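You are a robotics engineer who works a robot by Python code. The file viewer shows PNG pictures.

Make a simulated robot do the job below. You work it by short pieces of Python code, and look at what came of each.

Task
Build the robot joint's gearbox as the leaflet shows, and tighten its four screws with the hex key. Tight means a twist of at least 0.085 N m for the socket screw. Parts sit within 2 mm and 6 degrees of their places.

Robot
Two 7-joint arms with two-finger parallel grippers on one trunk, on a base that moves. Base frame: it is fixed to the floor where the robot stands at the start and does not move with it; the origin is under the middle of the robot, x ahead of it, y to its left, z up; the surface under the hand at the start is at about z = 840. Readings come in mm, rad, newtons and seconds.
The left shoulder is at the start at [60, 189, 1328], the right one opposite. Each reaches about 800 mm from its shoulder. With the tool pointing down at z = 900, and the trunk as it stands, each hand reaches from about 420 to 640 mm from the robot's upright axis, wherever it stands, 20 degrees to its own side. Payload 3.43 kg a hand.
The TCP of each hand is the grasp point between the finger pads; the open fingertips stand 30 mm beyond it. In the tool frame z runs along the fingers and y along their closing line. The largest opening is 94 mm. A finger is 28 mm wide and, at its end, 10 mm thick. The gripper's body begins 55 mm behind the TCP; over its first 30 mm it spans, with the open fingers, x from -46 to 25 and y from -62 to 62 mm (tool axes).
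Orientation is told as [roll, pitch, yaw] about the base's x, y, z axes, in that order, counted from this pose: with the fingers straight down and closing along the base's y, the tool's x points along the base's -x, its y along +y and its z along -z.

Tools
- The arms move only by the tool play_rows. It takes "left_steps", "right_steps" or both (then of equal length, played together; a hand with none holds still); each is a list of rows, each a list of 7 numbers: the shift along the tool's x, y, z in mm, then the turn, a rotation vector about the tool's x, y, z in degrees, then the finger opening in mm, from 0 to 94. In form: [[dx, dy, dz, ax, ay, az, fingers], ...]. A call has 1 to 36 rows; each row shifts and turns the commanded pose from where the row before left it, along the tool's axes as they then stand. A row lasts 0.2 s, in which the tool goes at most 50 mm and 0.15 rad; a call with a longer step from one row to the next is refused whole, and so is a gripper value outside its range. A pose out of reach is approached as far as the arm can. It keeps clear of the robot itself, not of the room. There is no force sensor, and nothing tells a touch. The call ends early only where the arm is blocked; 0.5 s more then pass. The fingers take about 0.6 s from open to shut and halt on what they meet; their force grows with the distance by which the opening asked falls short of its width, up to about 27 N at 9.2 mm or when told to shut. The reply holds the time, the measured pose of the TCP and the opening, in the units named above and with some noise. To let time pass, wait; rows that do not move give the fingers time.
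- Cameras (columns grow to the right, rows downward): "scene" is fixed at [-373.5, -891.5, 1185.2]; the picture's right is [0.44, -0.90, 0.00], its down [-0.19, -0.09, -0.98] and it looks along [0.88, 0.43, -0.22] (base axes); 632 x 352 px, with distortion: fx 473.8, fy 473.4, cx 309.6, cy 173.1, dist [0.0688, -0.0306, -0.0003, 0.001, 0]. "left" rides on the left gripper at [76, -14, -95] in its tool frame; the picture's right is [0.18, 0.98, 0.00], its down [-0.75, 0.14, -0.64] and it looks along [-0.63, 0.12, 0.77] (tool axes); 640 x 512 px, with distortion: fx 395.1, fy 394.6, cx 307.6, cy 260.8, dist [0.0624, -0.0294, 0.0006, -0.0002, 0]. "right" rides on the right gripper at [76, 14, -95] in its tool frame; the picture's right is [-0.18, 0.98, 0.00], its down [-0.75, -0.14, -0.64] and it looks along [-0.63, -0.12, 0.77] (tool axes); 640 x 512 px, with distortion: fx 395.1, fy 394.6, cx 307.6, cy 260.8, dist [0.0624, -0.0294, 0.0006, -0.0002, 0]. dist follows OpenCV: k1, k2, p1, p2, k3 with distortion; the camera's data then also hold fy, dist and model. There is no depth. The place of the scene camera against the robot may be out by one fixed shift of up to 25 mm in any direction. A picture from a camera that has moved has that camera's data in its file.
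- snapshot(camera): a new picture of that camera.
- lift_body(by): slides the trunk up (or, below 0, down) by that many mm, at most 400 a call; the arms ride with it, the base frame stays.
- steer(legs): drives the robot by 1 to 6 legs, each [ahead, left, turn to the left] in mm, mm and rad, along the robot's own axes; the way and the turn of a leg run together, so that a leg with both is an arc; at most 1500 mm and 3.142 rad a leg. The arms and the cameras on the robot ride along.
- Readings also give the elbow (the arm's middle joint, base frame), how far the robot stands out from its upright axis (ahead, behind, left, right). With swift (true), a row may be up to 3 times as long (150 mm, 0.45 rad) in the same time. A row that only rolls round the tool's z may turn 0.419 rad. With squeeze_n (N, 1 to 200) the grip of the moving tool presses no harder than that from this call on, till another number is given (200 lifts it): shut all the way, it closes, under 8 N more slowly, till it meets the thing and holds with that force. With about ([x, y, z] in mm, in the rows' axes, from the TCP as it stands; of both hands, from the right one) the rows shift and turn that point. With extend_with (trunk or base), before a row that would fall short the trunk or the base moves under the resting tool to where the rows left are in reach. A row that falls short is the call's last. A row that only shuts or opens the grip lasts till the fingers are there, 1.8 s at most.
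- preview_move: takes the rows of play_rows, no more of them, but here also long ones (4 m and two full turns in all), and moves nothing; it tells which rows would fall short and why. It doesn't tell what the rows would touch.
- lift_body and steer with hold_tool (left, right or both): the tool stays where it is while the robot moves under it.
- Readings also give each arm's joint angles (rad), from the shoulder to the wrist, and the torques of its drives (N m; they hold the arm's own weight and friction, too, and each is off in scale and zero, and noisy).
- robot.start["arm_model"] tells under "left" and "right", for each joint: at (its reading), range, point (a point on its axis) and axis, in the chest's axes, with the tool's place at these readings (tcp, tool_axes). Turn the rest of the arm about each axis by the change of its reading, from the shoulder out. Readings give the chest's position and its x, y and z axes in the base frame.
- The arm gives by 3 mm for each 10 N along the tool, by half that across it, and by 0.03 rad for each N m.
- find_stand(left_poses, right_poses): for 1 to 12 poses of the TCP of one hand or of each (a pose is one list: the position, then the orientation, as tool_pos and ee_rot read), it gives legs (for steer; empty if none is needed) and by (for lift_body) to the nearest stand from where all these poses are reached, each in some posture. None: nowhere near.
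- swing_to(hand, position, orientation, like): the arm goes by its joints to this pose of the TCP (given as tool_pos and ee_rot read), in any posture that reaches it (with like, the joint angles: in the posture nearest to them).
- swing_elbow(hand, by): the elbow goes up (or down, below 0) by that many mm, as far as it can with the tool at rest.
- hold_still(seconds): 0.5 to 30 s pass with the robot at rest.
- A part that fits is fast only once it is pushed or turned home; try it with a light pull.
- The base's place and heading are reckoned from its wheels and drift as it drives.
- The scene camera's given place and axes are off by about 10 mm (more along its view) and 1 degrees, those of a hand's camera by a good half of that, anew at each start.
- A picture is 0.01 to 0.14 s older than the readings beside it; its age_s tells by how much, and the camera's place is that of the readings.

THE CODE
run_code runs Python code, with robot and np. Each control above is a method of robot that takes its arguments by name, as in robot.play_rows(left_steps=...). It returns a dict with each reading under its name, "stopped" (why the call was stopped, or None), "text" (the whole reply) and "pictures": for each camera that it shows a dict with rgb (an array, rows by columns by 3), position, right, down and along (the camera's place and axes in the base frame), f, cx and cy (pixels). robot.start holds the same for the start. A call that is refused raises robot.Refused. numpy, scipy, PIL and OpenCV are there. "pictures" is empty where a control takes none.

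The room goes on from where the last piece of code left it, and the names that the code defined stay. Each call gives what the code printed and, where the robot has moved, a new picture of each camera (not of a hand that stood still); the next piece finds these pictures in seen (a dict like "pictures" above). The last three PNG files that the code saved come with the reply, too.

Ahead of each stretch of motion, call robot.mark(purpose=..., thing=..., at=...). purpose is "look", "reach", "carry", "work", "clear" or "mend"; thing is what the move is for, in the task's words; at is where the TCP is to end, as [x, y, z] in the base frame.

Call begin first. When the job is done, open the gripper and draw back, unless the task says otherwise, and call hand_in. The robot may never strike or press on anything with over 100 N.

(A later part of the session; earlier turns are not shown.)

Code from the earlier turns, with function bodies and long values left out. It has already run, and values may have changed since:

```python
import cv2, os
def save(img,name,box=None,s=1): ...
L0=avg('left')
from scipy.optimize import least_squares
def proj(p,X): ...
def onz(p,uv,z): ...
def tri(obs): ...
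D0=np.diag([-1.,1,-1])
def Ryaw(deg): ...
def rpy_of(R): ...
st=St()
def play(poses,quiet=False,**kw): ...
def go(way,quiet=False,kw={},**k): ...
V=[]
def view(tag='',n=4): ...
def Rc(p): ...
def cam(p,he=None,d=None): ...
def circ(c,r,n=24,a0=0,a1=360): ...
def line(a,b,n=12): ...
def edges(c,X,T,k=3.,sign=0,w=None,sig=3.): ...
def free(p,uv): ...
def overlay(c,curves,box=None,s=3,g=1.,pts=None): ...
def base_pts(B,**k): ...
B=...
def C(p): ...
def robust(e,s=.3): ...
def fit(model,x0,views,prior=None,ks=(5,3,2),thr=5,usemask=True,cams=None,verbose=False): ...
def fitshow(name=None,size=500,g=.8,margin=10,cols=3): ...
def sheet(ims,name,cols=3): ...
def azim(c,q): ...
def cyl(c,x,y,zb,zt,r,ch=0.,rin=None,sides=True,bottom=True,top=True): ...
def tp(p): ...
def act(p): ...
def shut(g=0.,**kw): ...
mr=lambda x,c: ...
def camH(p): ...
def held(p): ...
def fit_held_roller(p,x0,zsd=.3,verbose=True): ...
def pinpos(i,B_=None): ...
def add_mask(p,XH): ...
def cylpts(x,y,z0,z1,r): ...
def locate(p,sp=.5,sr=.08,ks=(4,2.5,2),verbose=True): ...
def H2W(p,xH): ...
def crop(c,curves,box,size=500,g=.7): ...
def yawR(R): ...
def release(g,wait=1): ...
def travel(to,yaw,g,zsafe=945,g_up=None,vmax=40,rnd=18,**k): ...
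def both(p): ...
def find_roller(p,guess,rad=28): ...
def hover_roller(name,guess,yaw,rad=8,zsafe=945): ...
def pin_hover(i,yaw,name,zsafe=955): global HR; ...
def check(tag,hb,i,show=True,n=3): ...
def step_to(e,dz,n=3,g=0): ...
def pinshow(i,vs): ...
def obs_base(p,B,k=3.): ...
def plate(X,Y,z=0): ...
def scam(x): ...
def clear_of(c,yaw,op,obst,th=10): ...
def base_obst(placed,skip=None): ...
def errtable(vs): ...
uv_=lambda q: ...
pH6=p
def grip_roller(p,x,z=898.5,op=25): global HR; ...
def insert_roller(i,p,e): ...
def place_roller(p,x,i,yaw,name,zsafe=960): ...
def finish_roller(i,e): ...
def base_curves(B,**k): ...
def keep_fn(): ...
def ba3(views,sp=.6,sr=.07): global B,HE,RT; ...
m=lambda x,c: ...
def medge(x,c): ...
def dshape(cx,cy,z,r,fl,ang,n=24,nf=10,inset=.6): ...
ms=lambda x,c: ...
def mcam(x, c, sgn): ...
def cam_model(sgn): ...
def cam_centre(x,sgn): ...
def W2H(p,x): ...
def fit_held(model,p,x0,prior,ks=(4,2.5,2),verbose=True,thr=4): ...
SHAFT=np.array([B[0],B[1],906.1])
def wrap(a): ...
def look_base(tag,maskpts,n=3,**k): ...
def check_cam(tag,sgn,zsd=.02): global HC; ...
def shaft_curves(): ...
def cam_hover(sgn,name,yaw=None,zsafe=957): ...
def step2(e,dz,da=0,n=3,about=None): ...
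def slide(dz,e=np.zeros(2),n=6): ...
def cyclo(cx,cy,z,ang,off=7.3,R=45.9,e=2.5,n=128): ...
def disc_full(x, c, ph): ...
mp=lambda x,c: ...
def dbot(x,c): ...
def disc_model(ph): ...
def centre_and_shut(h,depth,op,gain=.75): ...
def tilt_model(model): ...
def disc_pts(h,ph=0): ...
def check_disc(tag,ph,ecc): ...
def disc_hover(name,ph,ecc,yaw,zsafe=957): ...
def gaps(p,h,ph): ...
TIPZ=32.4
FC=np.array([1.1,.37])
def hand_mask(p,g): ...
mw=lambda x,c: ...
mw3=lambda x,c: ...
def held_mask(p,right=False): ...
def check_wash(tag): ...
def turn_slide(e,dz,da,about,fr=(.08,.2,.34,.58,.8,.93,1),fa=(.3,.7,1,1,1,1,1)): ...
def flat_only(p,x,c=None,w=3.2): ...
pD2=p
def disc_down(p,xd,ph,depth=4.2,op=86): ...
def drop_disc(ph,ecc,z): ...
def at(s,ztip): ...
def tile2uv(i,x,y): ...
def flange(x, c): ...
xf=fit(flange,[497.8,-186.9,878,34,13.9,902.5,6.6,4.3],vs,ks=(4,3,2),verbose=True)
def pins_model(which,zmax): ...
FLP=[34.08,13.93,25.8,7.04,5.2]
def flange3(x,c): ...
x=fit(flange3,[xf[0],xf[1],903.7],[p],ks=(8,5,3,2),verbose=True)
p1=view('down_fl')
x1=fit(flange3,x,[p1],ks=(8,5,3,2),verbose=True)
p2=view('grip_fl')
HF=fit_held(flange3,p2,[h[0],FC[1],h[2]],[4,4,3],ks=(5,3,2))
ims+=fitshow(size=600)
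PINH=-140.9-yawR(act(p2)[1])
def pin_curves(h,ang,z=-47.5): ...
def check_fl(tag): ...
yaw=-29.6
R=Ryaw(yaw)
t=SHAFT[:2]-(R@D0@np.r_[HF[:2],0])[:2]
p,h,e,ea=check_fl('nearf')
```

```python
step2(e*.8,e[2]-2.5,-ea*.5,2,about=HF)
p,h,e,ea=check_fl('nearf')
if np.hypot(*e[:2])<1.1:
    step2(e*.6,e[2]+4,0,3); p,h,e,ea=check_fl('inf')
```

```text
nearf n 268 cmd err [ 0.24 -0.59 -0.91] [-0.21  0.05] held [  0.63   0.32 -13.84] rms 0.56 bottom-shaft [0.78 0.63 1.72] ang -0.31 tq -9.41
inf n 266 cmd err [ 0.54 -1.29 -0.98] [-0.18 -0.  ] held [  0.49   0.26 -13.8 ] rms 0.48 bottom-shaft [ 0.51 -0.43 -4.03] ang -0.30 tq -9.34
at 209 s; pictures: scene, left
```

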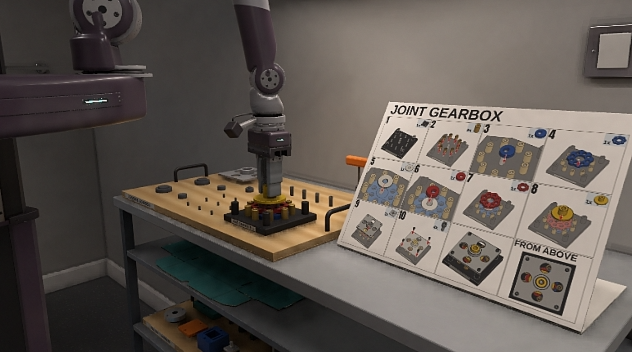

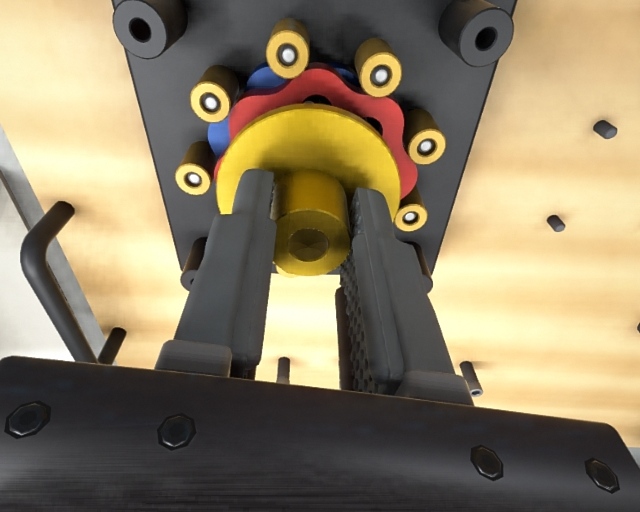

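```python
step2(e*.5,e[2]+13,0,4); p,h,e,ea=check_fl('inf2')
if e[2]<-11.3 and np.linalg.norm(h-HF)<.8:
    step2(e*.3,e[2]+16.5,0,2); p,h,e,ea=check_fl('seatf')
save(p['rgb'],'a.png',(160,30,480,330),3)
```

```text
inf2 n 279 cmd err [ 0.21 -1.14 -1.16] [-0.25 -0.08] held [  0.71   0.35 -13.92] rms 0.49 bottom-shaft [  0.19  -0.17 -13.29] ang -0.31 tq -8.72
seatf n 287 cmd err [ 0.23 -1.29 -0.26] [-0.13 -0.06] held [  0.75   0.35 -13.92] rms 0.52 bottom-shaft [  0.21  -0.21 -15.61] ang -0.36 tq -7.38
at 211 s; pictures: scene, left, a.png
```

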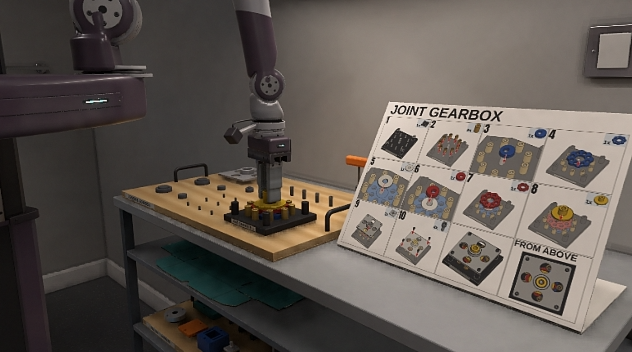

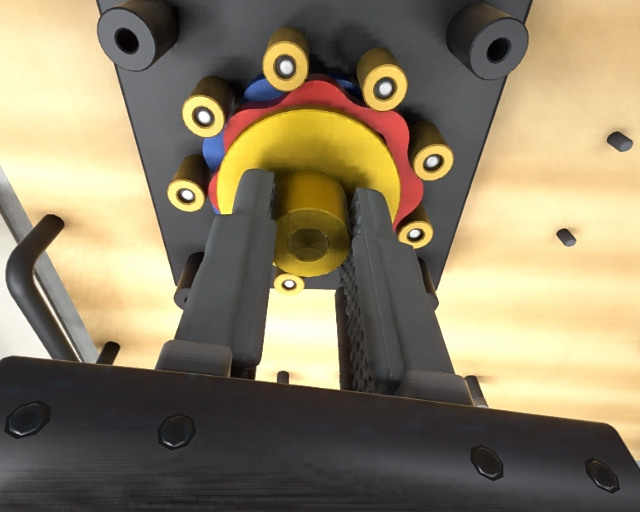

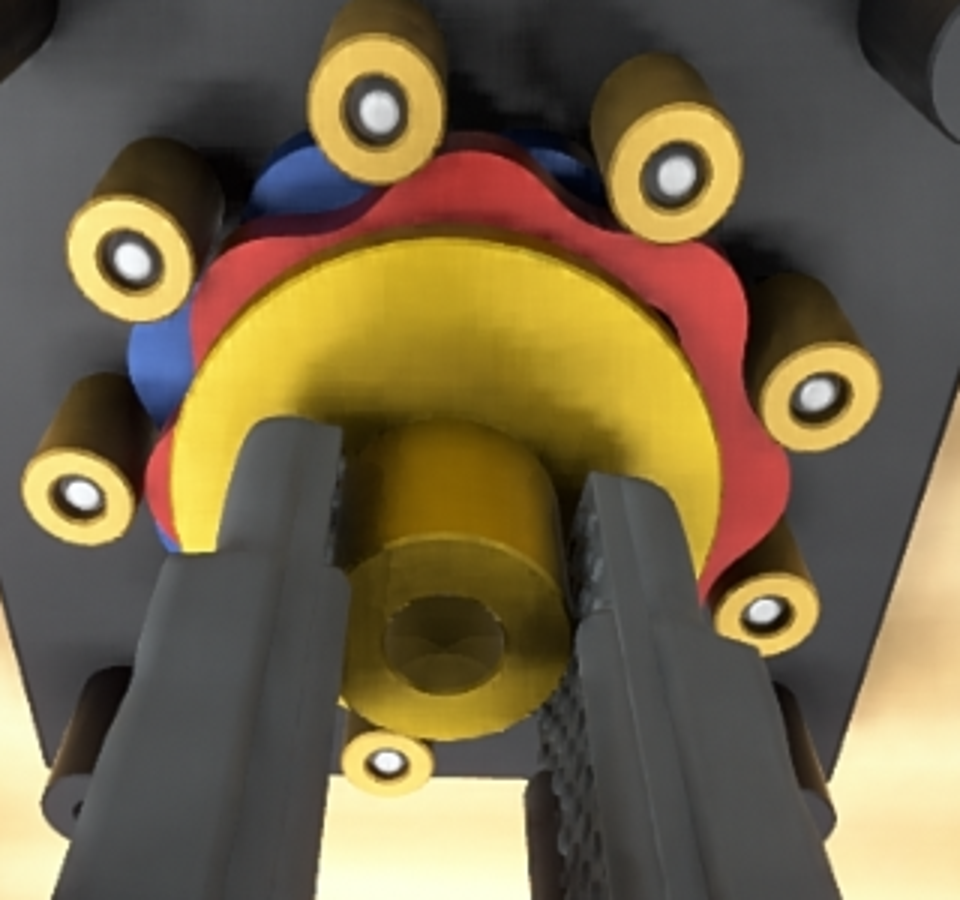

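```python
robot.mark(purpose='clear',thing='yellow output flange',at=[st.p[0],st.p[1],970])
release(38)
p=view('fl_rel'); p['d']=np.r_[both(p),0,0,0]; add_mask(p,cylpts(HF[0],HF[1],HF[2]-31,HF[2],35)); locate(p,sp=.8,ks=(5,3,2),verbose=False)
xfl=fit(flange3,np.r_[SHAFT[:2],921.5],[dict(p,mask=held_mask(p,True))],ks=(4,3,2),verbose=True); print(xfl[:2]-SHAFT[:2])
VV={q['tag']:q for q in V}
print(tri([(C(VV['hov_bcam']),(420,15)),(C(VV['down_bcam']),(453,30)),(C(pD2),(38,219))]))
print(tri([(C(VV['hov_bcam']),(524,261)),(C(VV['hov_7']),(453,246)),(C(pH6),(572,348))]))
print(onz(C(pD2),(255,312),871))
L0c=cam(L0); save(crop(L0c,[],(150,300,270,400),800,1),'a.png')
```

```text
fit [ 452.3  -403.98  921.42] +- [0.06 0.03 0.1 ] rms 0.50 [100]
[ 0.43 -0.2 ]
(array([ 705.88, -168.31,  869.93]), [array([ 0.3, -0.3]), array([-1.5,  0.2]), array([0.4, 0.5])])
(array([ 803.44, -203.46,  870.47]), [array([ 1.3, -0.5]), array([-1.9, -0.6]), array([0.7, 0.6])])
[740.25 -70.1  871.  ]
at 211 s; pictures: scene, left, a.png
```

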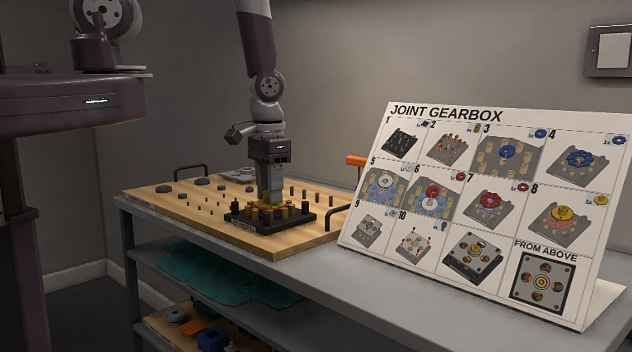

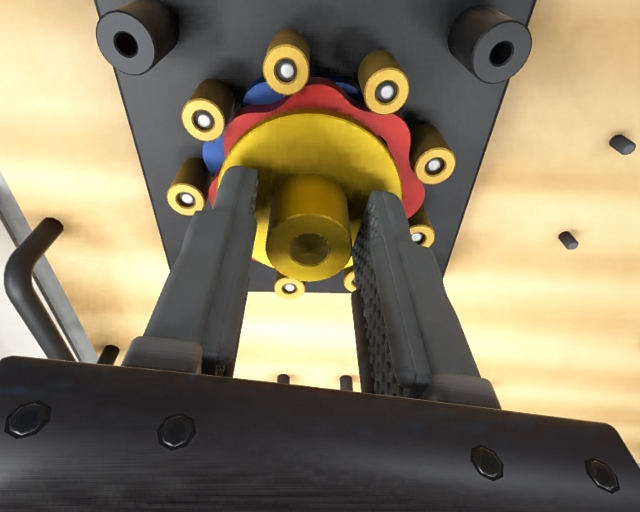

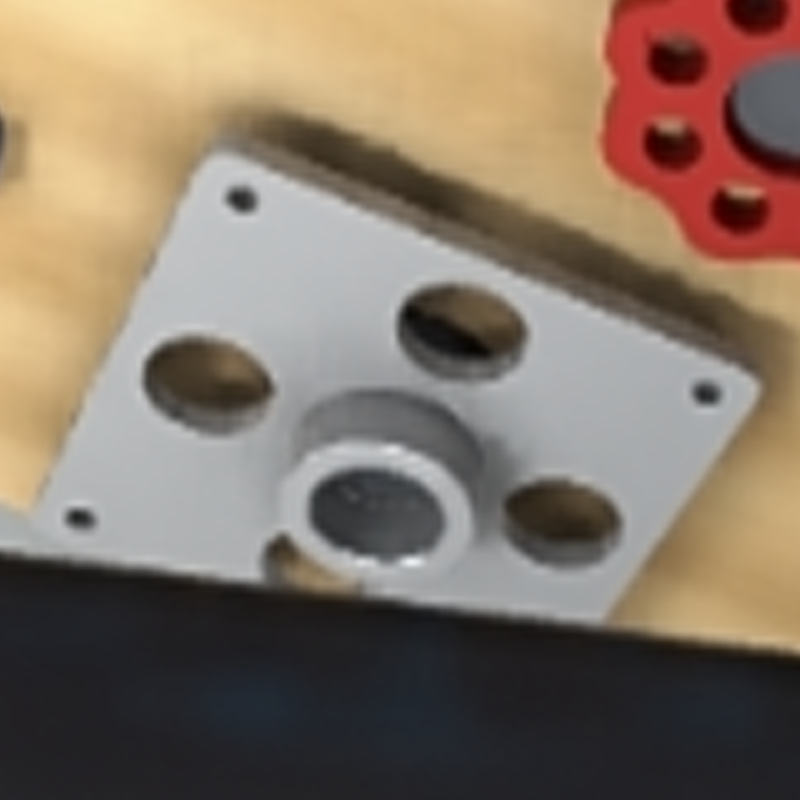

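```python
cv_=np.array([772,-136.8]); t=cv_-(Ryaw(-20)@D0@np.r_[FC,0])[:2]
robot.mark(purpose='reach',thing='cover',at=[t[0],t[1],905])
travel(np.r_[t,932],-20,58,966)
p=view('hov_cover'); p['d']=np.r_[both(p),0,0,0]; pC1=p
def cover_full(x,c):
    # cx,cy,z top,angle, hole half, hole r, window R, window r, boss r, boss h, bore r, half size
    a=np.radians(x[3]); ex=np.array([np.cos(a),np.sin(a),0]); ey=np.array([-ex[1],ex[0],0]); o=np.array(x[:3]); out=[]
    for d,e in((ex,ey),(ey,-ex),(-ex,-ey),(-ey,ex)):
        out.append(circ(o+x[4]*(d+e),x[5],12)); out.append(circ(o+x[6]*d,x[7],24)); out.append(line(o+x[11]*d-50*e,o+x[11]*d+50*e,16))
    return out+cyl(c,x[0],x[1],x[2],x[2]+x[9],x[8],0,x[10],sides=False)
xc=fit(cover_full,[772,-136.8,870.3,-19.8,51.9,3,40,13,20,14,14.5,60],[p],prior=[5,5,.2,3,.05,1,4,3,3,4,2,4],ks=(8,6,4,2.5,2),verbose=True); fitshow('a.png',1100)
```

```text
t 215.5 cmd [ 770.84 -136.77  932.  ] [  0.   0. -20.] meas [769.8, -139.3, 932.2] [  0.06  -0.06 -19.77] w 57.6  
fit [ 773.3  -136.57  870.95  -19.83   52.01    3.32   41.07   13.94   20.93   12.42   14.62   62.11] +- [0.07 0.02 0.13 0.03 0.04 0.04 0.05 0.02 0.04 0.08 0.04 0.06] rms 0.21 [198]
at 216 s; pictures: scene, left, a.png
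```

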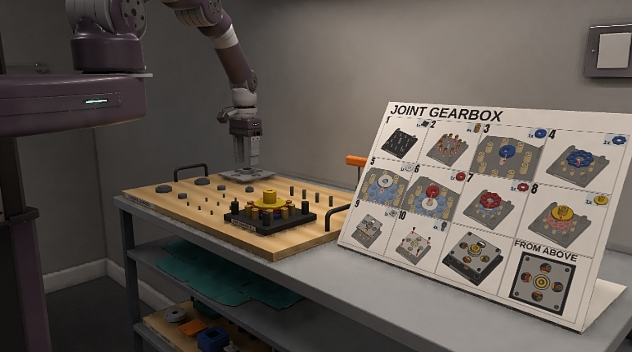

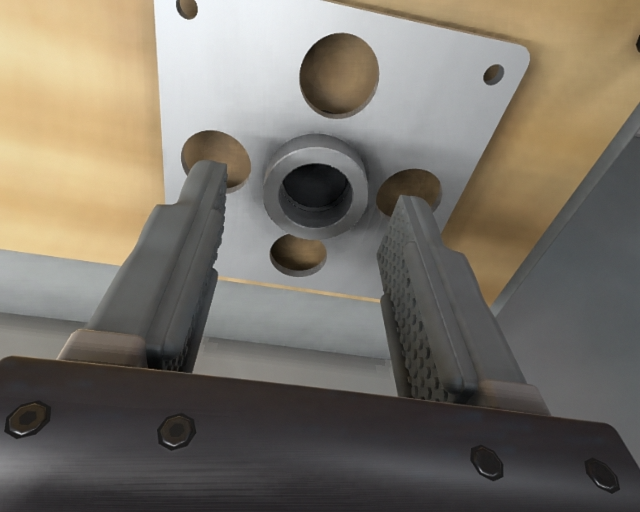

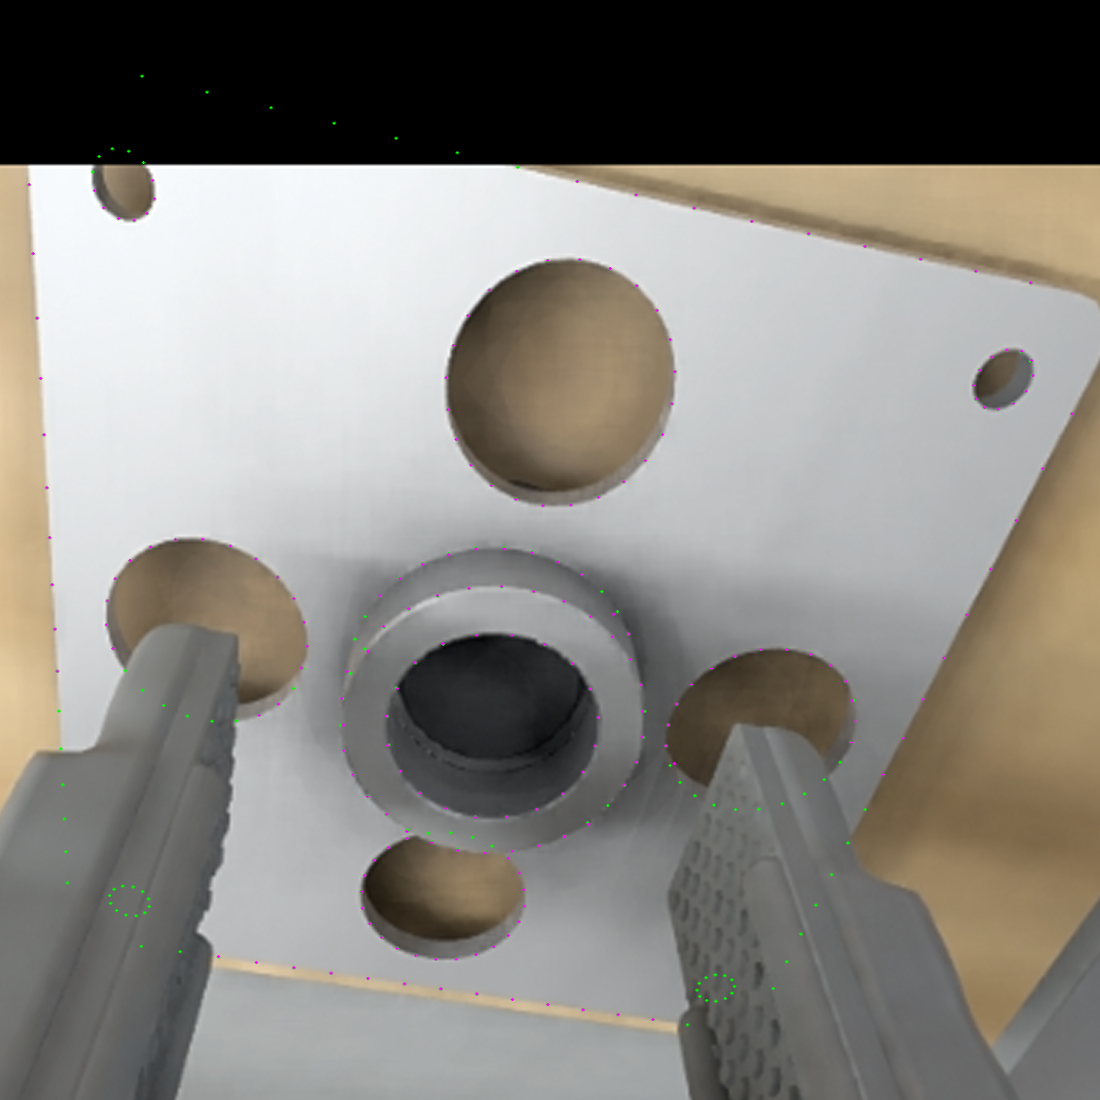

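```python
CP=np.array([51.9,3.31,40.98,13.91,20.89,12.4,14.59,61.98])
cover4=lambda x,c:cover_full(np.r_[x[:4],CP],c)
xc=fit(cover4,xc[:4],[p],ks=(3,2),verbose=True); h=W2H(p,xc)
t=st.p+st.R@D0@np.r_[(h[:2]-FC)*.8,0]; t[2]+=h[2]+TIPZ+2.6
go([(t,st.R,52)],vmax=13,quiet=True)
p1=view('down_cover'); p1['d']=np.r_[both(p1),0,0,0]
x1=fit(cover4,xc,[p1],ks=(10,6,3,2),verbose=True); h=W2H(p1,x1); print(h,act(p1)[0])
assert h[2]<-32.3 and h[2]>-39
if abs(h[1]-FC[1])>.9:
    d=st.R@D0@np.array([0,(h[1]-FC[1])*.6,0]); play([(st.p+d,st.R,48),(st.p+d,st.R,48)],quiet=True)
shut()
p2=view('grip_cover'); p2['d']=np.r_[both(p2),0,0,0]
HV=fit_held(cover4,p2,[h[0],FC[1],h[2],h[3]],[4,4,3,3],ks=(6,4,2)); fitshow('a.png',900)
```

```text
fit [ 773.11 -136.54  871.31  -19.83] +- [0.02 0.02 0.05 0.03] rms 0.21 [197]
fit [ 773.11 -135.95  870.51  -19.93] +- [0.02 0.02 0.04 0.02] rms 0.26 [177]
[  1.42  -1.98 -35.82  -0.06] [ 772.52 -133.53  906.33]
t 218.0 cmd [ 772.71 -136.16  906.18] [  0.   0. -20.] meas [772.1, -136.3, 907.2] [ -0.06   0.06 -19.88] w 41.5  
fit [  1.66   0.25 -35.4    0.02] +- [0.02 0.02 0.04 0.02] rms 0.31 [193]
at 218 s; pictures: scene, left, a.png
```

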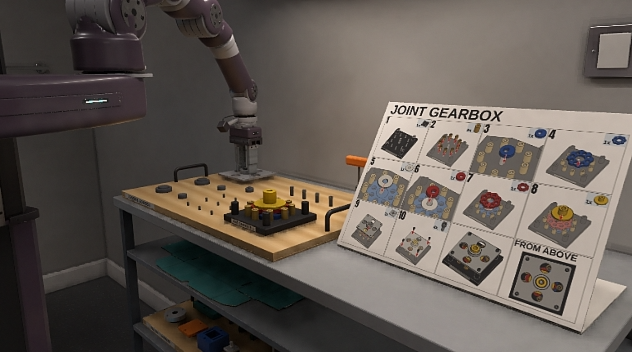

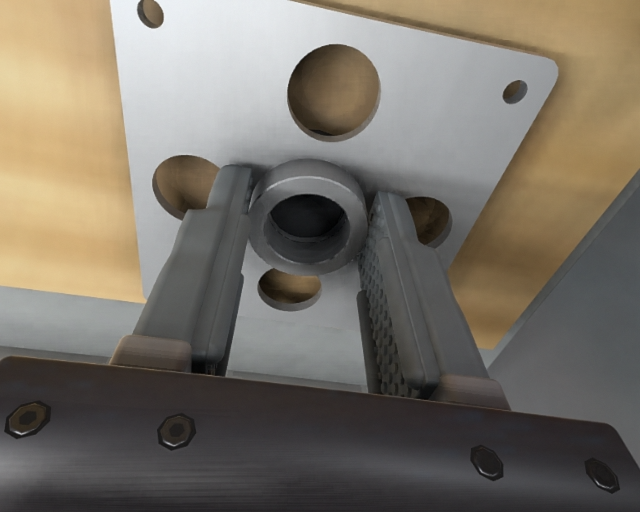

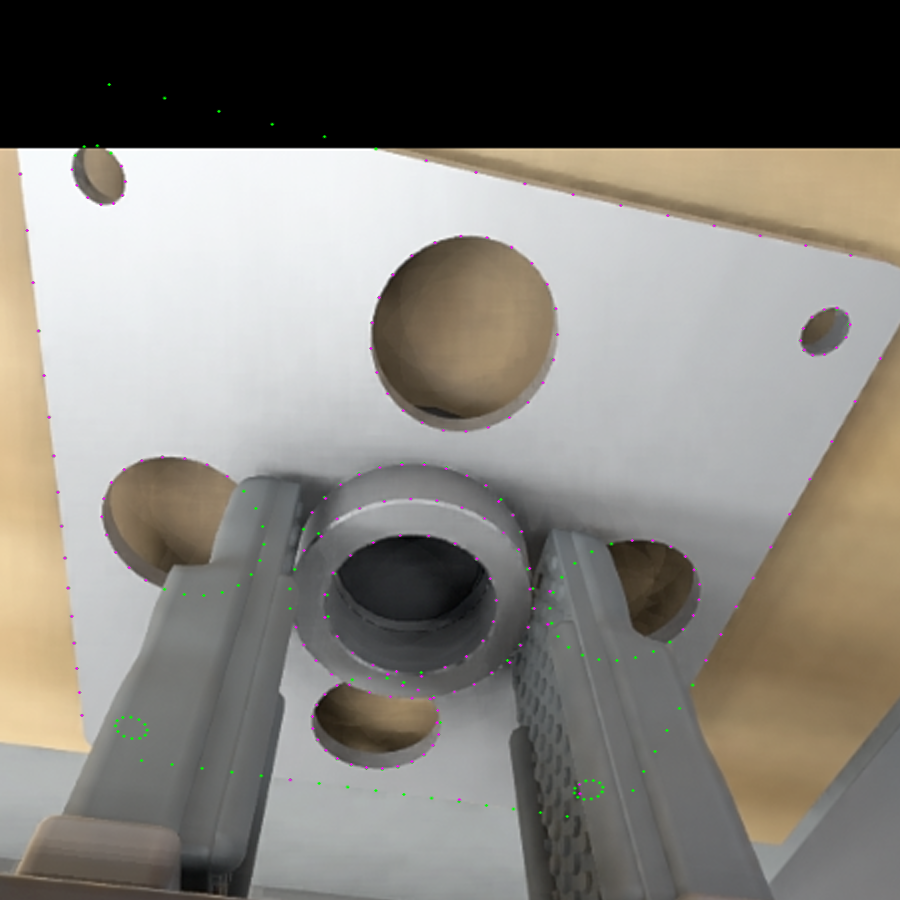

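```python
VV={q['tag']:q for q in V}
q=VV['fl_rel']; G0=[onz(C(q),uv,864.3) for uv in ((626,147),(571,242))]; q=V[62]
G0+= [onz(C(V[65]),uv,864.3) for uv in ((556,201),(462,280),(462,367),(535,317),(522,392))]; print(np.array(G0))
good=[q for q in V[7:] if 'ob' in q and len(q['ob'][0])>90 and q['tag'] not in ('disc_press',)]
for q in good[:12]: locate(q,sp=.8,ks=(2,2),verbose=False)
PEG=[];ims=[]
for g in (G0[2],G0[3],G0[4],G0[5],G0[6]):
    vs=[]
    for q in good:
        c=C(q); 
        if ((g-c['position'])@Rc(c))[2]<60: continue
        uv=proj(c,cylpts(g[0],g[1],856,865,4))
        if uv.min()>6 and uv[:,0].max()<634 and uv[:,1].max()<500 and free(q,uv).all(): vs.append(q)
    vs=vs[::max(1,len(vs)//10)]
    if len(vs)<3: continue
    x=fit(lambda x,c:cyl(c,x[0],x[1],x[2],x[3],x[4],sides=True,top=False)+[circ((x[0],x[1],x[3]),x[4],10,azim(c,x)+100,azim(c,x)+260)],[g[0],g[1],856.2,864,2.5],vs,ks=(5,3,2),verbose=True); PEG.append(x); ims+=fitshow(size=200,margin=5)[:6]
sheet(ims,'a.png',6)
```

```text
[[ 485.4  -279.87  864.3 ]
 [ 530.8  -296.53  864.3 ]
 [ 438.61 -263.05  864.3 ]
 [ 484.76 -279.54  864.3 ]
 [ 547.87 -250.25  864.3 ]
 [ 501.11 -233.92  864.3 ]
 [ 563.91 -204.83  864.3 ]]
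fit [ 439.71 -261.66  855.96  864.15    2.69] +- [0.02 0.06 0.06 0.06 0.02] rms 0.36 [40, 40, 40, 35, 40, 40, 40, 40, 40, 40, 40]
fit [ 486.72 -278.48  855.61  863.63    2.72] +- [0.03 0.02 0.05 0.05 0.01] rms 0.30 [40, 40, 40, 40, 40, 40, 40, 40, 40, 40, 40]
fit [ 504.66 -230.48  854.47  862.78    2.73] +- [0.13 0.17 0.16 0.16 0.02] rms 0.19 [40, 40, 40, 40, 40, 40, 40, 40]
at 218 s; pictures: a.png
```

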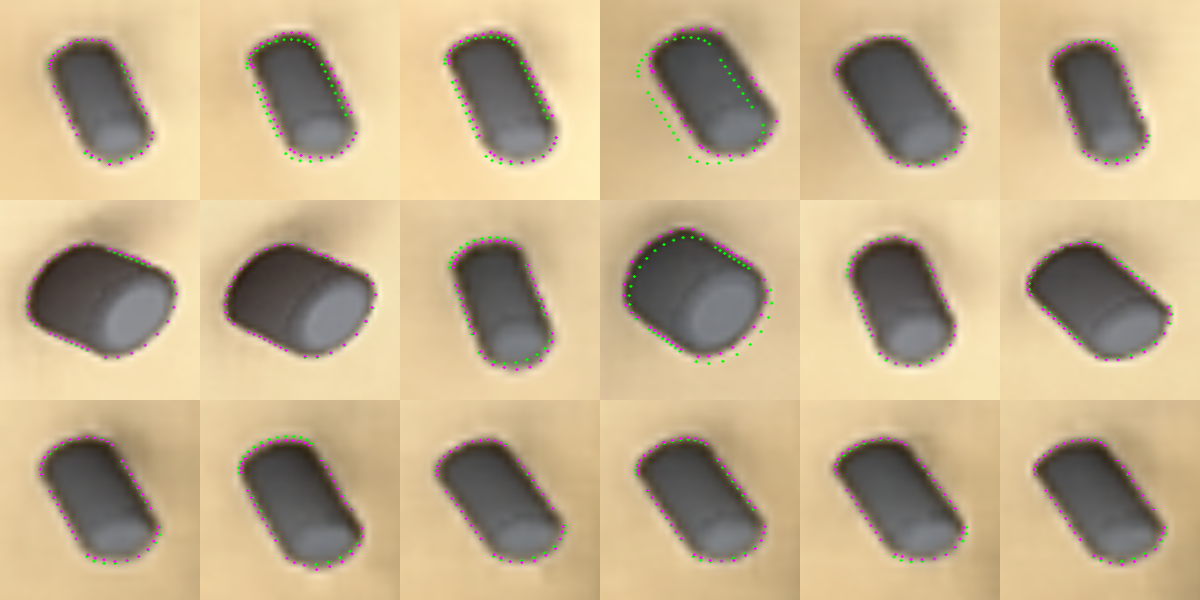

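```python
for q in good: locate(q,sp=.8,ks=(3,2),verbose=False)
mpeg=lambda x,c:cyl(c,x[0],x[1],x[2],x[3],x[4],sides=True,top=False)+[circ((x[0],x[1],x[3]),x[4],10,azim(c,x)+100,azim(c,x)+260)]
PEG=[]
for g in ((439.7,-261.7),(486.7,-278.5),(532.5,-295.5),(504.3,-231),(550,-248)):
    vs=[]
    for q in good:
        c=C(q)
        if not -45<yawR(q['cmd'][1])<10: continue
        uv=proj(c,cylpts(g[0],g[1],856,865,4))
        if uv.min()>6 and uv[:,0].max()<634 and uv[:,1].max()<500 and (hand_mask(q,q['r']['left_gripper_width'])[uv[:,1].astype(int),uv[:,0].astype(int)]==0).all(): vs.append(q)
    vs=vs[::max(1,len(vs)//12)]
    if len(vs)>=3: PEG.append(fit(mpeg,[g[0],g[1],855.8,863.9,2.72],vs,prior=[9,9,.3,.3,.1],ks=(6,4,2),verbose=True,usemask=False))
def cover_mask(p,h):
    c=camH(p); a=np.radians(h[3]); ex=np.array([np.cos(a),np.sin(a),0]); ey=np.array([-ex[1],ex[0],0]); o=np.array(h[:3]); S=4
    def poly(X): 
        m=np.zeros((512,640),np.uint8); cv2.fillPoly(m,[np.round(proj(c,X)*16).astype(np.int32)],1,shift=4); return m
    def sq(z): return np.vstack([line(o+62*d-62*e+[0,0,z],o+62*d+62*e+[0,0,z],12)[0] for d,e in((ex,ey),(ey,-ex),(-ex,-ey),(-ey,ex))])
    m=poly(sq(0))|poly(sq(-4))
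    for d,e in((ex,ey),(ey,-ex),(-ex,-ey),(-ey,ex)):
        m&=~(poly(circ(o+CP[2]*d,CP[3],32)[0])&poly(circ(o+CP[2]*d-[0,0,4],CP[3],32)[0]))&1
    hull=np.zeros((512,640),np.uint8); cv2.fillConvexPoly(hull,cv2.convexHull(np.round(proj(c,cylpts(o[0],o[1],o[2],o[2]+CP[5],CP[4]))).astype(np.int32)),1); m|=hull
    m&=~(poly(circ(o+[0,0,CP[5]],CP[6],32)[0])&poly(circ(o-[0,0,4],CP[6],32)[0]))&1
    return cv2.dilate(m,np.ones((5,5),np.uint8))
def locate_x(p,extra,sp=.8,sr=.06,ks=(6,4,2.5,2)):
    """PnP on the base model plus extra curves extra(c) -> list of (X,T)"""
    p['d']=np.r_[both(p),0,0,0]; d0=p['d'].copy(); X=base_pts(B)[0]
    for k in ks:
        obs_base(p,B,k); idx,q,n=p['ob']; c=C(p); m=extra(c); X2=np.vstack([a[0] for a in m]); T2=np.vstack([a[1] for a in m])
        q2,n2,s=edges(c,X2,T2,k); ok=(s>6)&free(p,proj(c,X2)); XX=np.vstack([X[idx],X2[ok]]); qq=np.vstack([q,q2[ok]]); nn=np.vstack([n,n2[ok]])
        f=least_squares(lambda d:np.r_[robust(((proj(cam(p,d=d),XX)-qq)*nn).sum(1))/.5,(d-d0)[:3]/sp,d[3:]/sr],p['d'],method='lm'); p['d']=f.x
    p['used']=(XX,qq); p['sd']=np.sqrt(np.diag(np.linalg.inv(f.jac.T@f.jac)))[:3]; p['rms']=np.sqrt(np.mean(f.fun[:-6]**2))*.5
def extra_cover(c): return sum([mpeg(x,c) for x in PEG],[])
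def check_cover(tag):
    p=view(tag,3); h=fit_held(tilt_model(cover4),p,np.r_[HV,0,0],[3,3,3,3,3,3],verbose=False,ks=(4,2.5,2)); rms=fit.rms
    p['mask']=hand_mask(p,p['r']['left_gripper_width'])|cover_mask(p,h); locate_x(p,extra_cover)
    e=H2W(p,[h[0],h[1],h[2]-4])-np.r_[SHAFT[:2],B[2]+B[7]+.3]; ea=(yawR(act(p)[1])+h[3]-B[3]+45)%90-45
    print(tag,'n',len(p['used'][0]),'sd',p['sd'],'rms %.2f'%p['rms'],'cmd err',act(p)[0]-st.p,np.degrees(rpy_of(act(p)[1]))[:2],'held',h,'rms %.2f'%rms,'\n  bottom-posts',e,'ang %.2f'%ea,'tq',st.r['left_joint torques'][1])
    return p,h,e,ea
yaw=B[3]+90-HV[3]-.15; R=Ryaw(yaw); t=SHAFT[:2]-(R@D0@np.r_[HV[:2],0])[:2]
robot.mark(purpose='carry',thing='cover onto the posts',at=[t[0],t[1],937])
travel(np.r_[t,921.6+7+4-HV[2]],yaw,0,980,vmax=28,rnd=14)
p,h,e,ea=check_cover('hovc')
save(overlay(C(p),[p['used'][0],(circ(xfl,13.9,60)[0],(255,0,0)),(circ(xfl,7,30)[0],(255,0,0))],(0,0,640,400),2.3,.8,p['used'][1]),'a.png')
```

```text
fit [ 439.99 -261.24  855.4   863.5     2.73] +- [0.06 0.11 0.14 0.14 0.02] rms 0.16 [40, 40, 40, 40]
fit [ 486.59 -278.67  855.79  863.87    2.72] +- [0.04 0.03 0.06 0.06 0.01] rms 0.19 [40, 40, 40, 40, 40, 40, 40, 40, 40, 40, 40, 40, 40, 40, 40, 40, 40]
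fit [ 533.31 -295.68  855.9   863.99    2.7 ] +- [0.05 0.03 0.06 0.06 0.01] rms 0.20 [40, 40, 40, 40, 40, 40, 40, 40, 40, 40, 40, 40, 40, 40, 40, 40, 40, 40, 40]
fit [ 504.29 -230.98  854.93  863.22    2.72] +- [0.1  0.14 0.13 0.13 0.02] rms 0.20 [40, 40, 40, 40, 40, 40, 40, 40]
t 223.1 cmd [ 450.22 -403.45  968.  ] [  0.     0.   -20.11] meas [451.5, -407.0, 968.0] [  0.     0.06 -19.88] w 41.5  
hovc n 127 sd [0.09 0.11 0.15] rms 0.22 cmd err [ 0.55 -3.56 -0.25] [-0.    0.08] held [  1.68   0.29 -35.43  -0.01  -0.18   0.13] rms 0.33 
  bottom-posts [ 0.53 -3.51 30.25] ang 0.02 tq -8.73
at 223 s; pictures: scene, left, a.png
```

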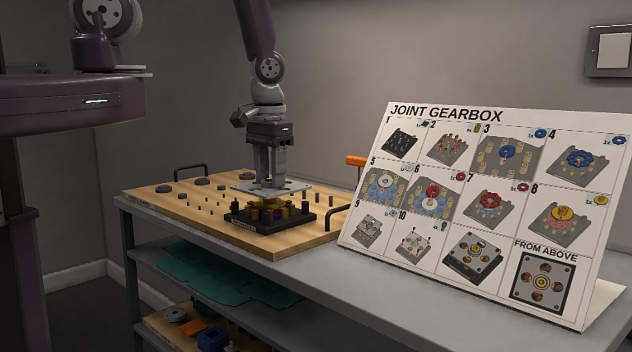

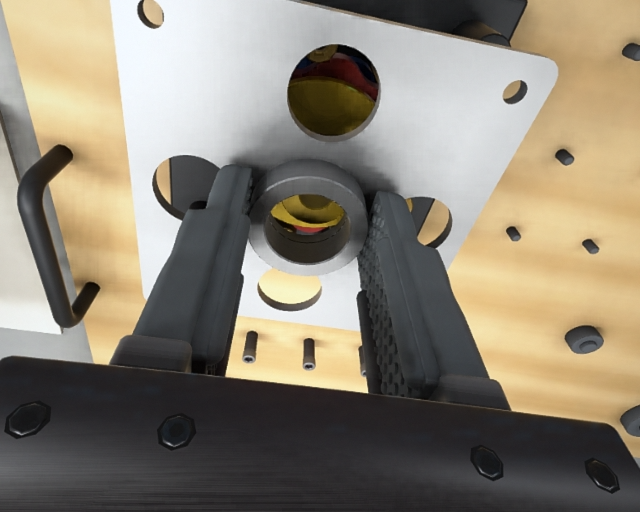

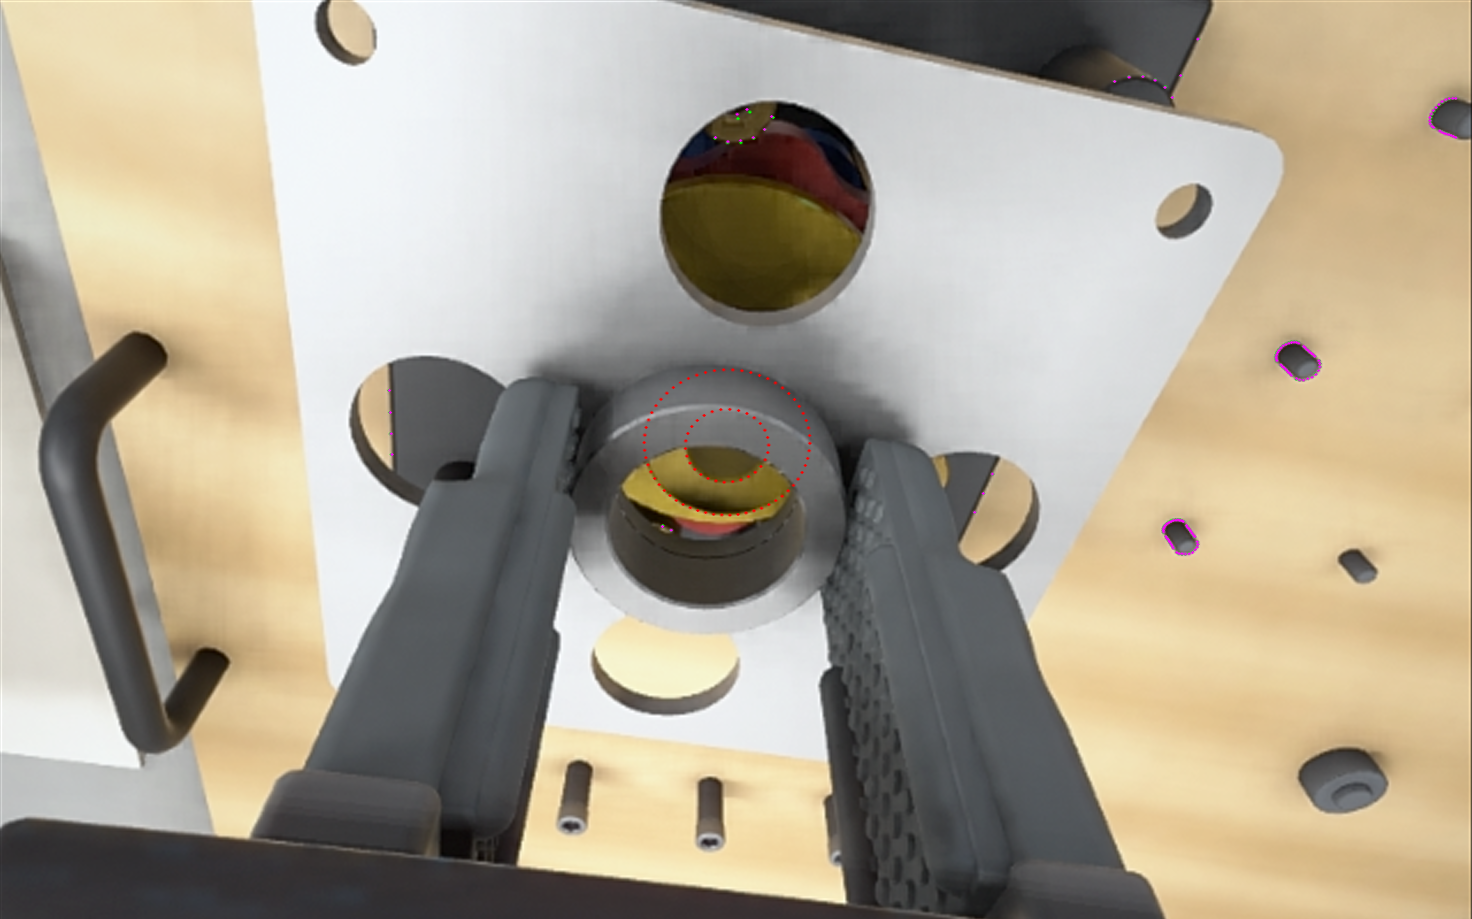

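```python
hub=(xfl[:2]-SHAFT[:2])*.6
step2(np.r_[e[:2]-hub,0]*.75,e[2]-25.8,-ea,about=HV)
p,h,e,ea=check_cover('nearc')
if np.hypot(*(e[:2]-hub))>.8:
    step2(np.r_[e[:2]-hub,0]*.65,max(0,e[2]-25),0,2); p,h,e,ea=check_cover('nearc')
if np.hypot(*(e[:2]-hub))<1.0:
    step2(np.r_[e[:2]-hub,0]*.6,e[2]-19.5,0,3); p,h,e,ea=check_cover('inc')
```

```text
nearc n 132 sd [0.09 0.11 0.16] rms 0.24 cmd err [ 1.17 -2.13 -1.13] [0.03 0.11] held [  1.68   0.27 -35.44  -0.    -0.13   0.12] rms 0.31 
  bottom-posts [ 0.92  0.47 24.92] ang -0.03 tq -8.8
nearc n 130 sd [0.1  0.1  0.16] rms 0.23 cmd err [ 1.32 -1.68 -1.28] [0.01 0.05] held [  1.66   0.28 -35.4   -0.01  -0.19   0.16] rms 0.31 
  bottom-posts [ 0.67  0.52 24.8 ] ang -0.01 tq -8.52
inc n 127 sd [0.1  0.09 0.16] rms 0.28 cmd err [ 0.57 -1.79 -1.2 ] [0.13 0.07] held [  1.67   0.28 -35.39   0.    -0.2    0.16] rms 0.35 
  bottom-posts [-0.3   0.11 19.59] ang 0.07 tq -8.65
at 225 s; pictures: scene, left
```

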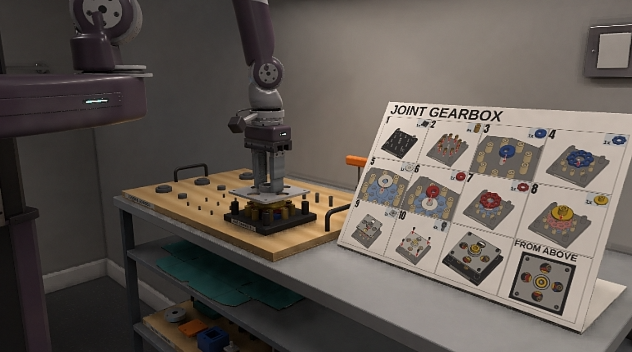

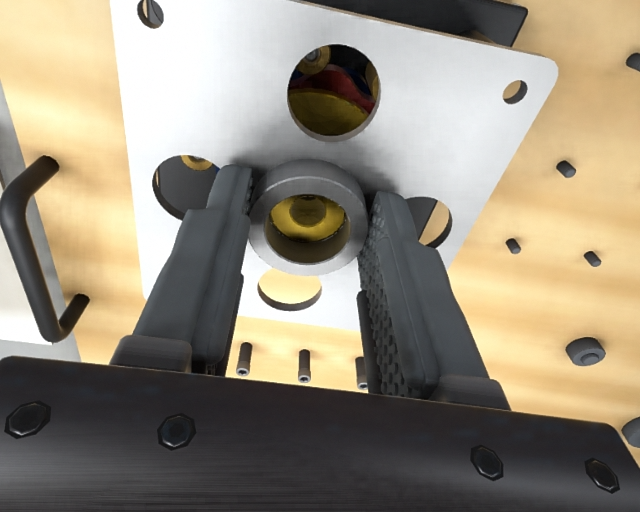

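```python
slide(e[2]-1.6,e*.5,5)
p,h,e,ea=check_cover('lowc')
def postholes(): return [circ(plate(sx*B[6],sy*B[6],B[7]),2.95,24)[0] for sx in(-1,1) for sy in(-1,1)]
sheet([crop(C(p),postholes(),(125,-10,175,40),500,.5),crop(C(p),postholes(),(490,66,540,116),500,.5)],'a.png')
```

```text
lowc n 145 sd [0.08 0.07 0.11] rms 0.38 cmd err [ 0.43 -1.7  -1.36] [0.02 0.05] held [  1.66   0.28 -35.41  -0.    -0.19   0.18] rms 0.30 
  bottom-posts [-0.31  0.08  1.42] ang 0.00 tq -9.78
at 227 s; pictures: scene, left, a.png
```

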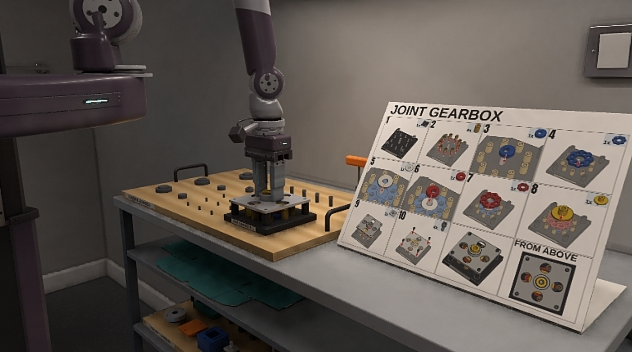

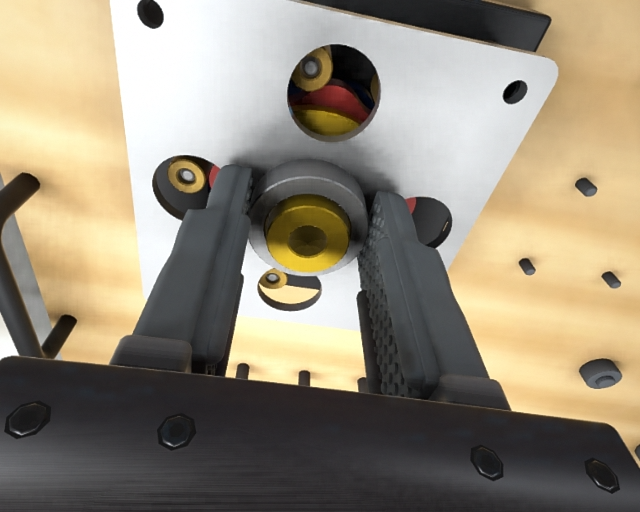

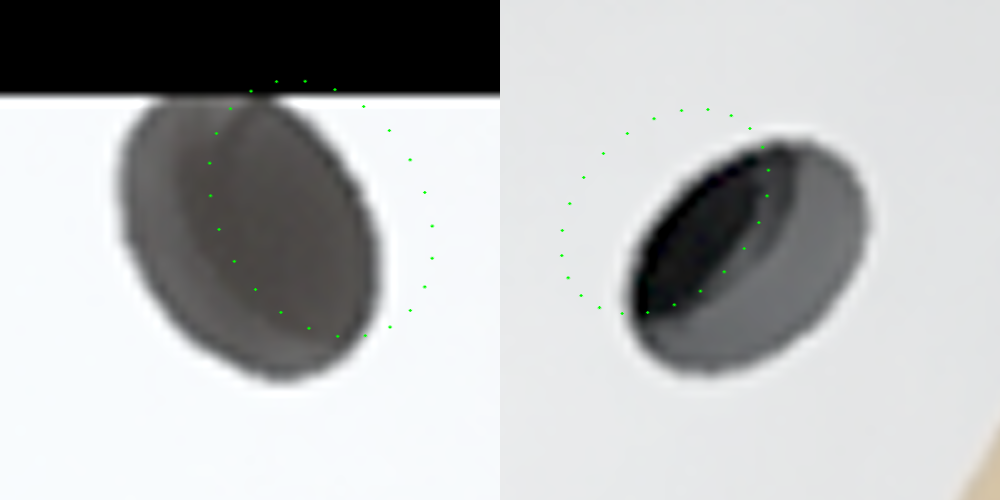

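```python
step2(e*.7,e[2]+.6,0,2)
p,h,e,ea=check_cover('seatc')
sheet([crop(C(p),postholes(),(125,-10,175,40),500,.5),crop(C(p),postholes(),(490,66,540,116),500,.5)],'a.png')
```

```text
seatc n 145 sd [0.08 0.07 0.11] rms 0.39 cmd err [ 0.56 -1.25 -0.13] [0.05 0.07] held [  1.68   0.29 -35.41  -0.01  -0.17  -0.04] rms 0.29 
  bottom-posts [0.06 0.5  0.63] ang -0.02 tq -8.5
at 227 s; pictures: scene, a.png
```

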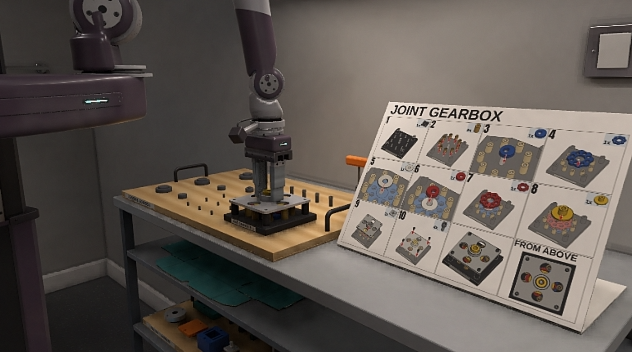

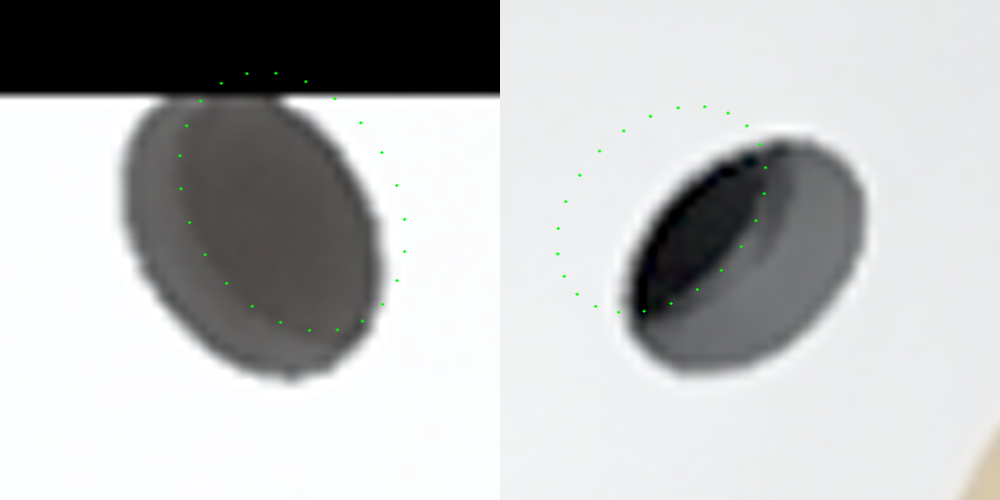

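```python
step2(e*.8,0,0,2)
p,h,e,ea=check_cover('seatc')
sheet([crop(C(p),postholes(),(125,-10,175,40),500,.5),crop(C(p),postholes(),(490,66,540,116),500,.5)],'a.png')
```

```text
seatc n 144 sd [0.08 0.07 0.11] rms 0.37 cmd err [ 0.69 -1.7  -0.44] [ 0.07 -0.04] held [  1.67   0.3  -35.35  -0.02  -0.1    0.  ] rms 0.29 
  bottom-posts [ 0.2  -0.35  0.38] ang 0.01 tq -8.4
at 228 s; pictures: scene, a.png
```

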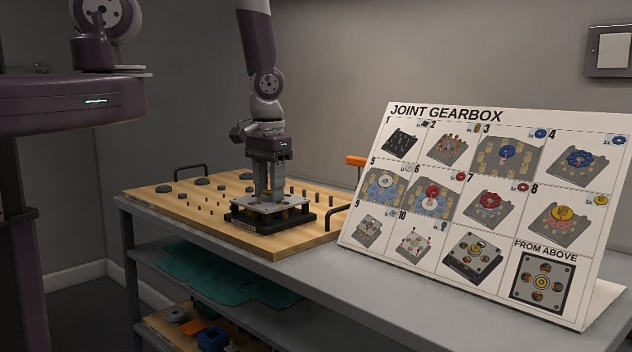

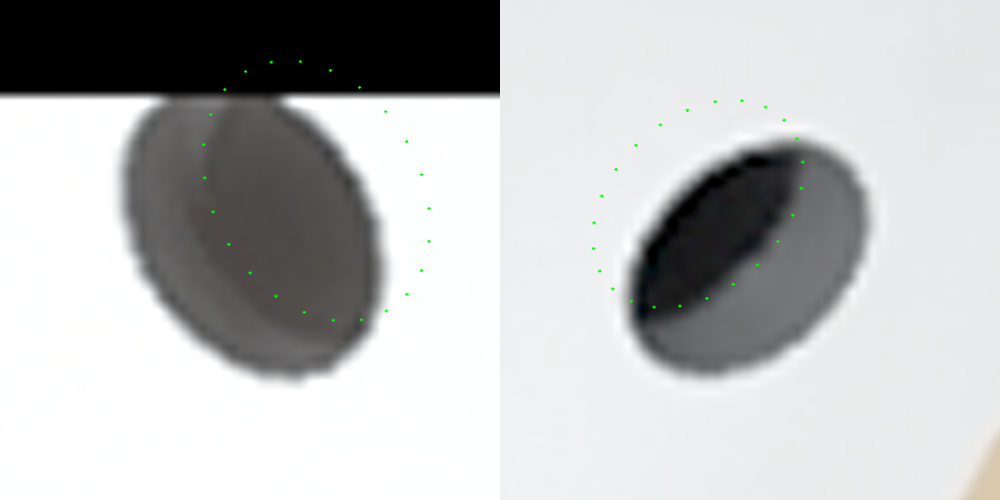

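```python
step2(e*.4,0.2,0,2)
p,h,e,ea=check_cover('seatc')
robot.mark(purpose='clear',thing='cover',at=[st.p[0],st.p[1],965])
release(52)
p,h,e,ea=check_cover('relc'); COV=np.r_[H2W(p,h[:3]),yawR(act(p)[1])+h[3]]; print(COV)
sheet([crop(C(p),postholes(),(125,-10,175,40),400,.5),crop(C(p),postholes(),(490,66,540,116),400,.5)],'a.png')
```

```text
seatc n 144 sd [0.08 0.07 0.11] rms 0.38 cmd err [ 0.89 -1.77 -0.29] [ 0.03 -0.06] held [  1.65   0.3  -35.29  -0.04  -0.06  -0.01] rms 0.29 
  bottom-posts [ 0.3 -0.3  0.4] ang -0.03 tq -8.6
relc n 130 sd [0.08 0.07 0.12] rms 0.33 cmd err [ 1.28 -0.98 -1.82] [0.   0.01] held [  1.65  -0.19 -33.62  -0.07  -0.07  -0.05] rms 0.29 
  bottom-posts [0.48 0.03 0.54] ang -0.07 tq -9.29
[ 452.34 -403.76  902.6   -20.  ]
at 229 s; pictures: scene, left, a.png
```

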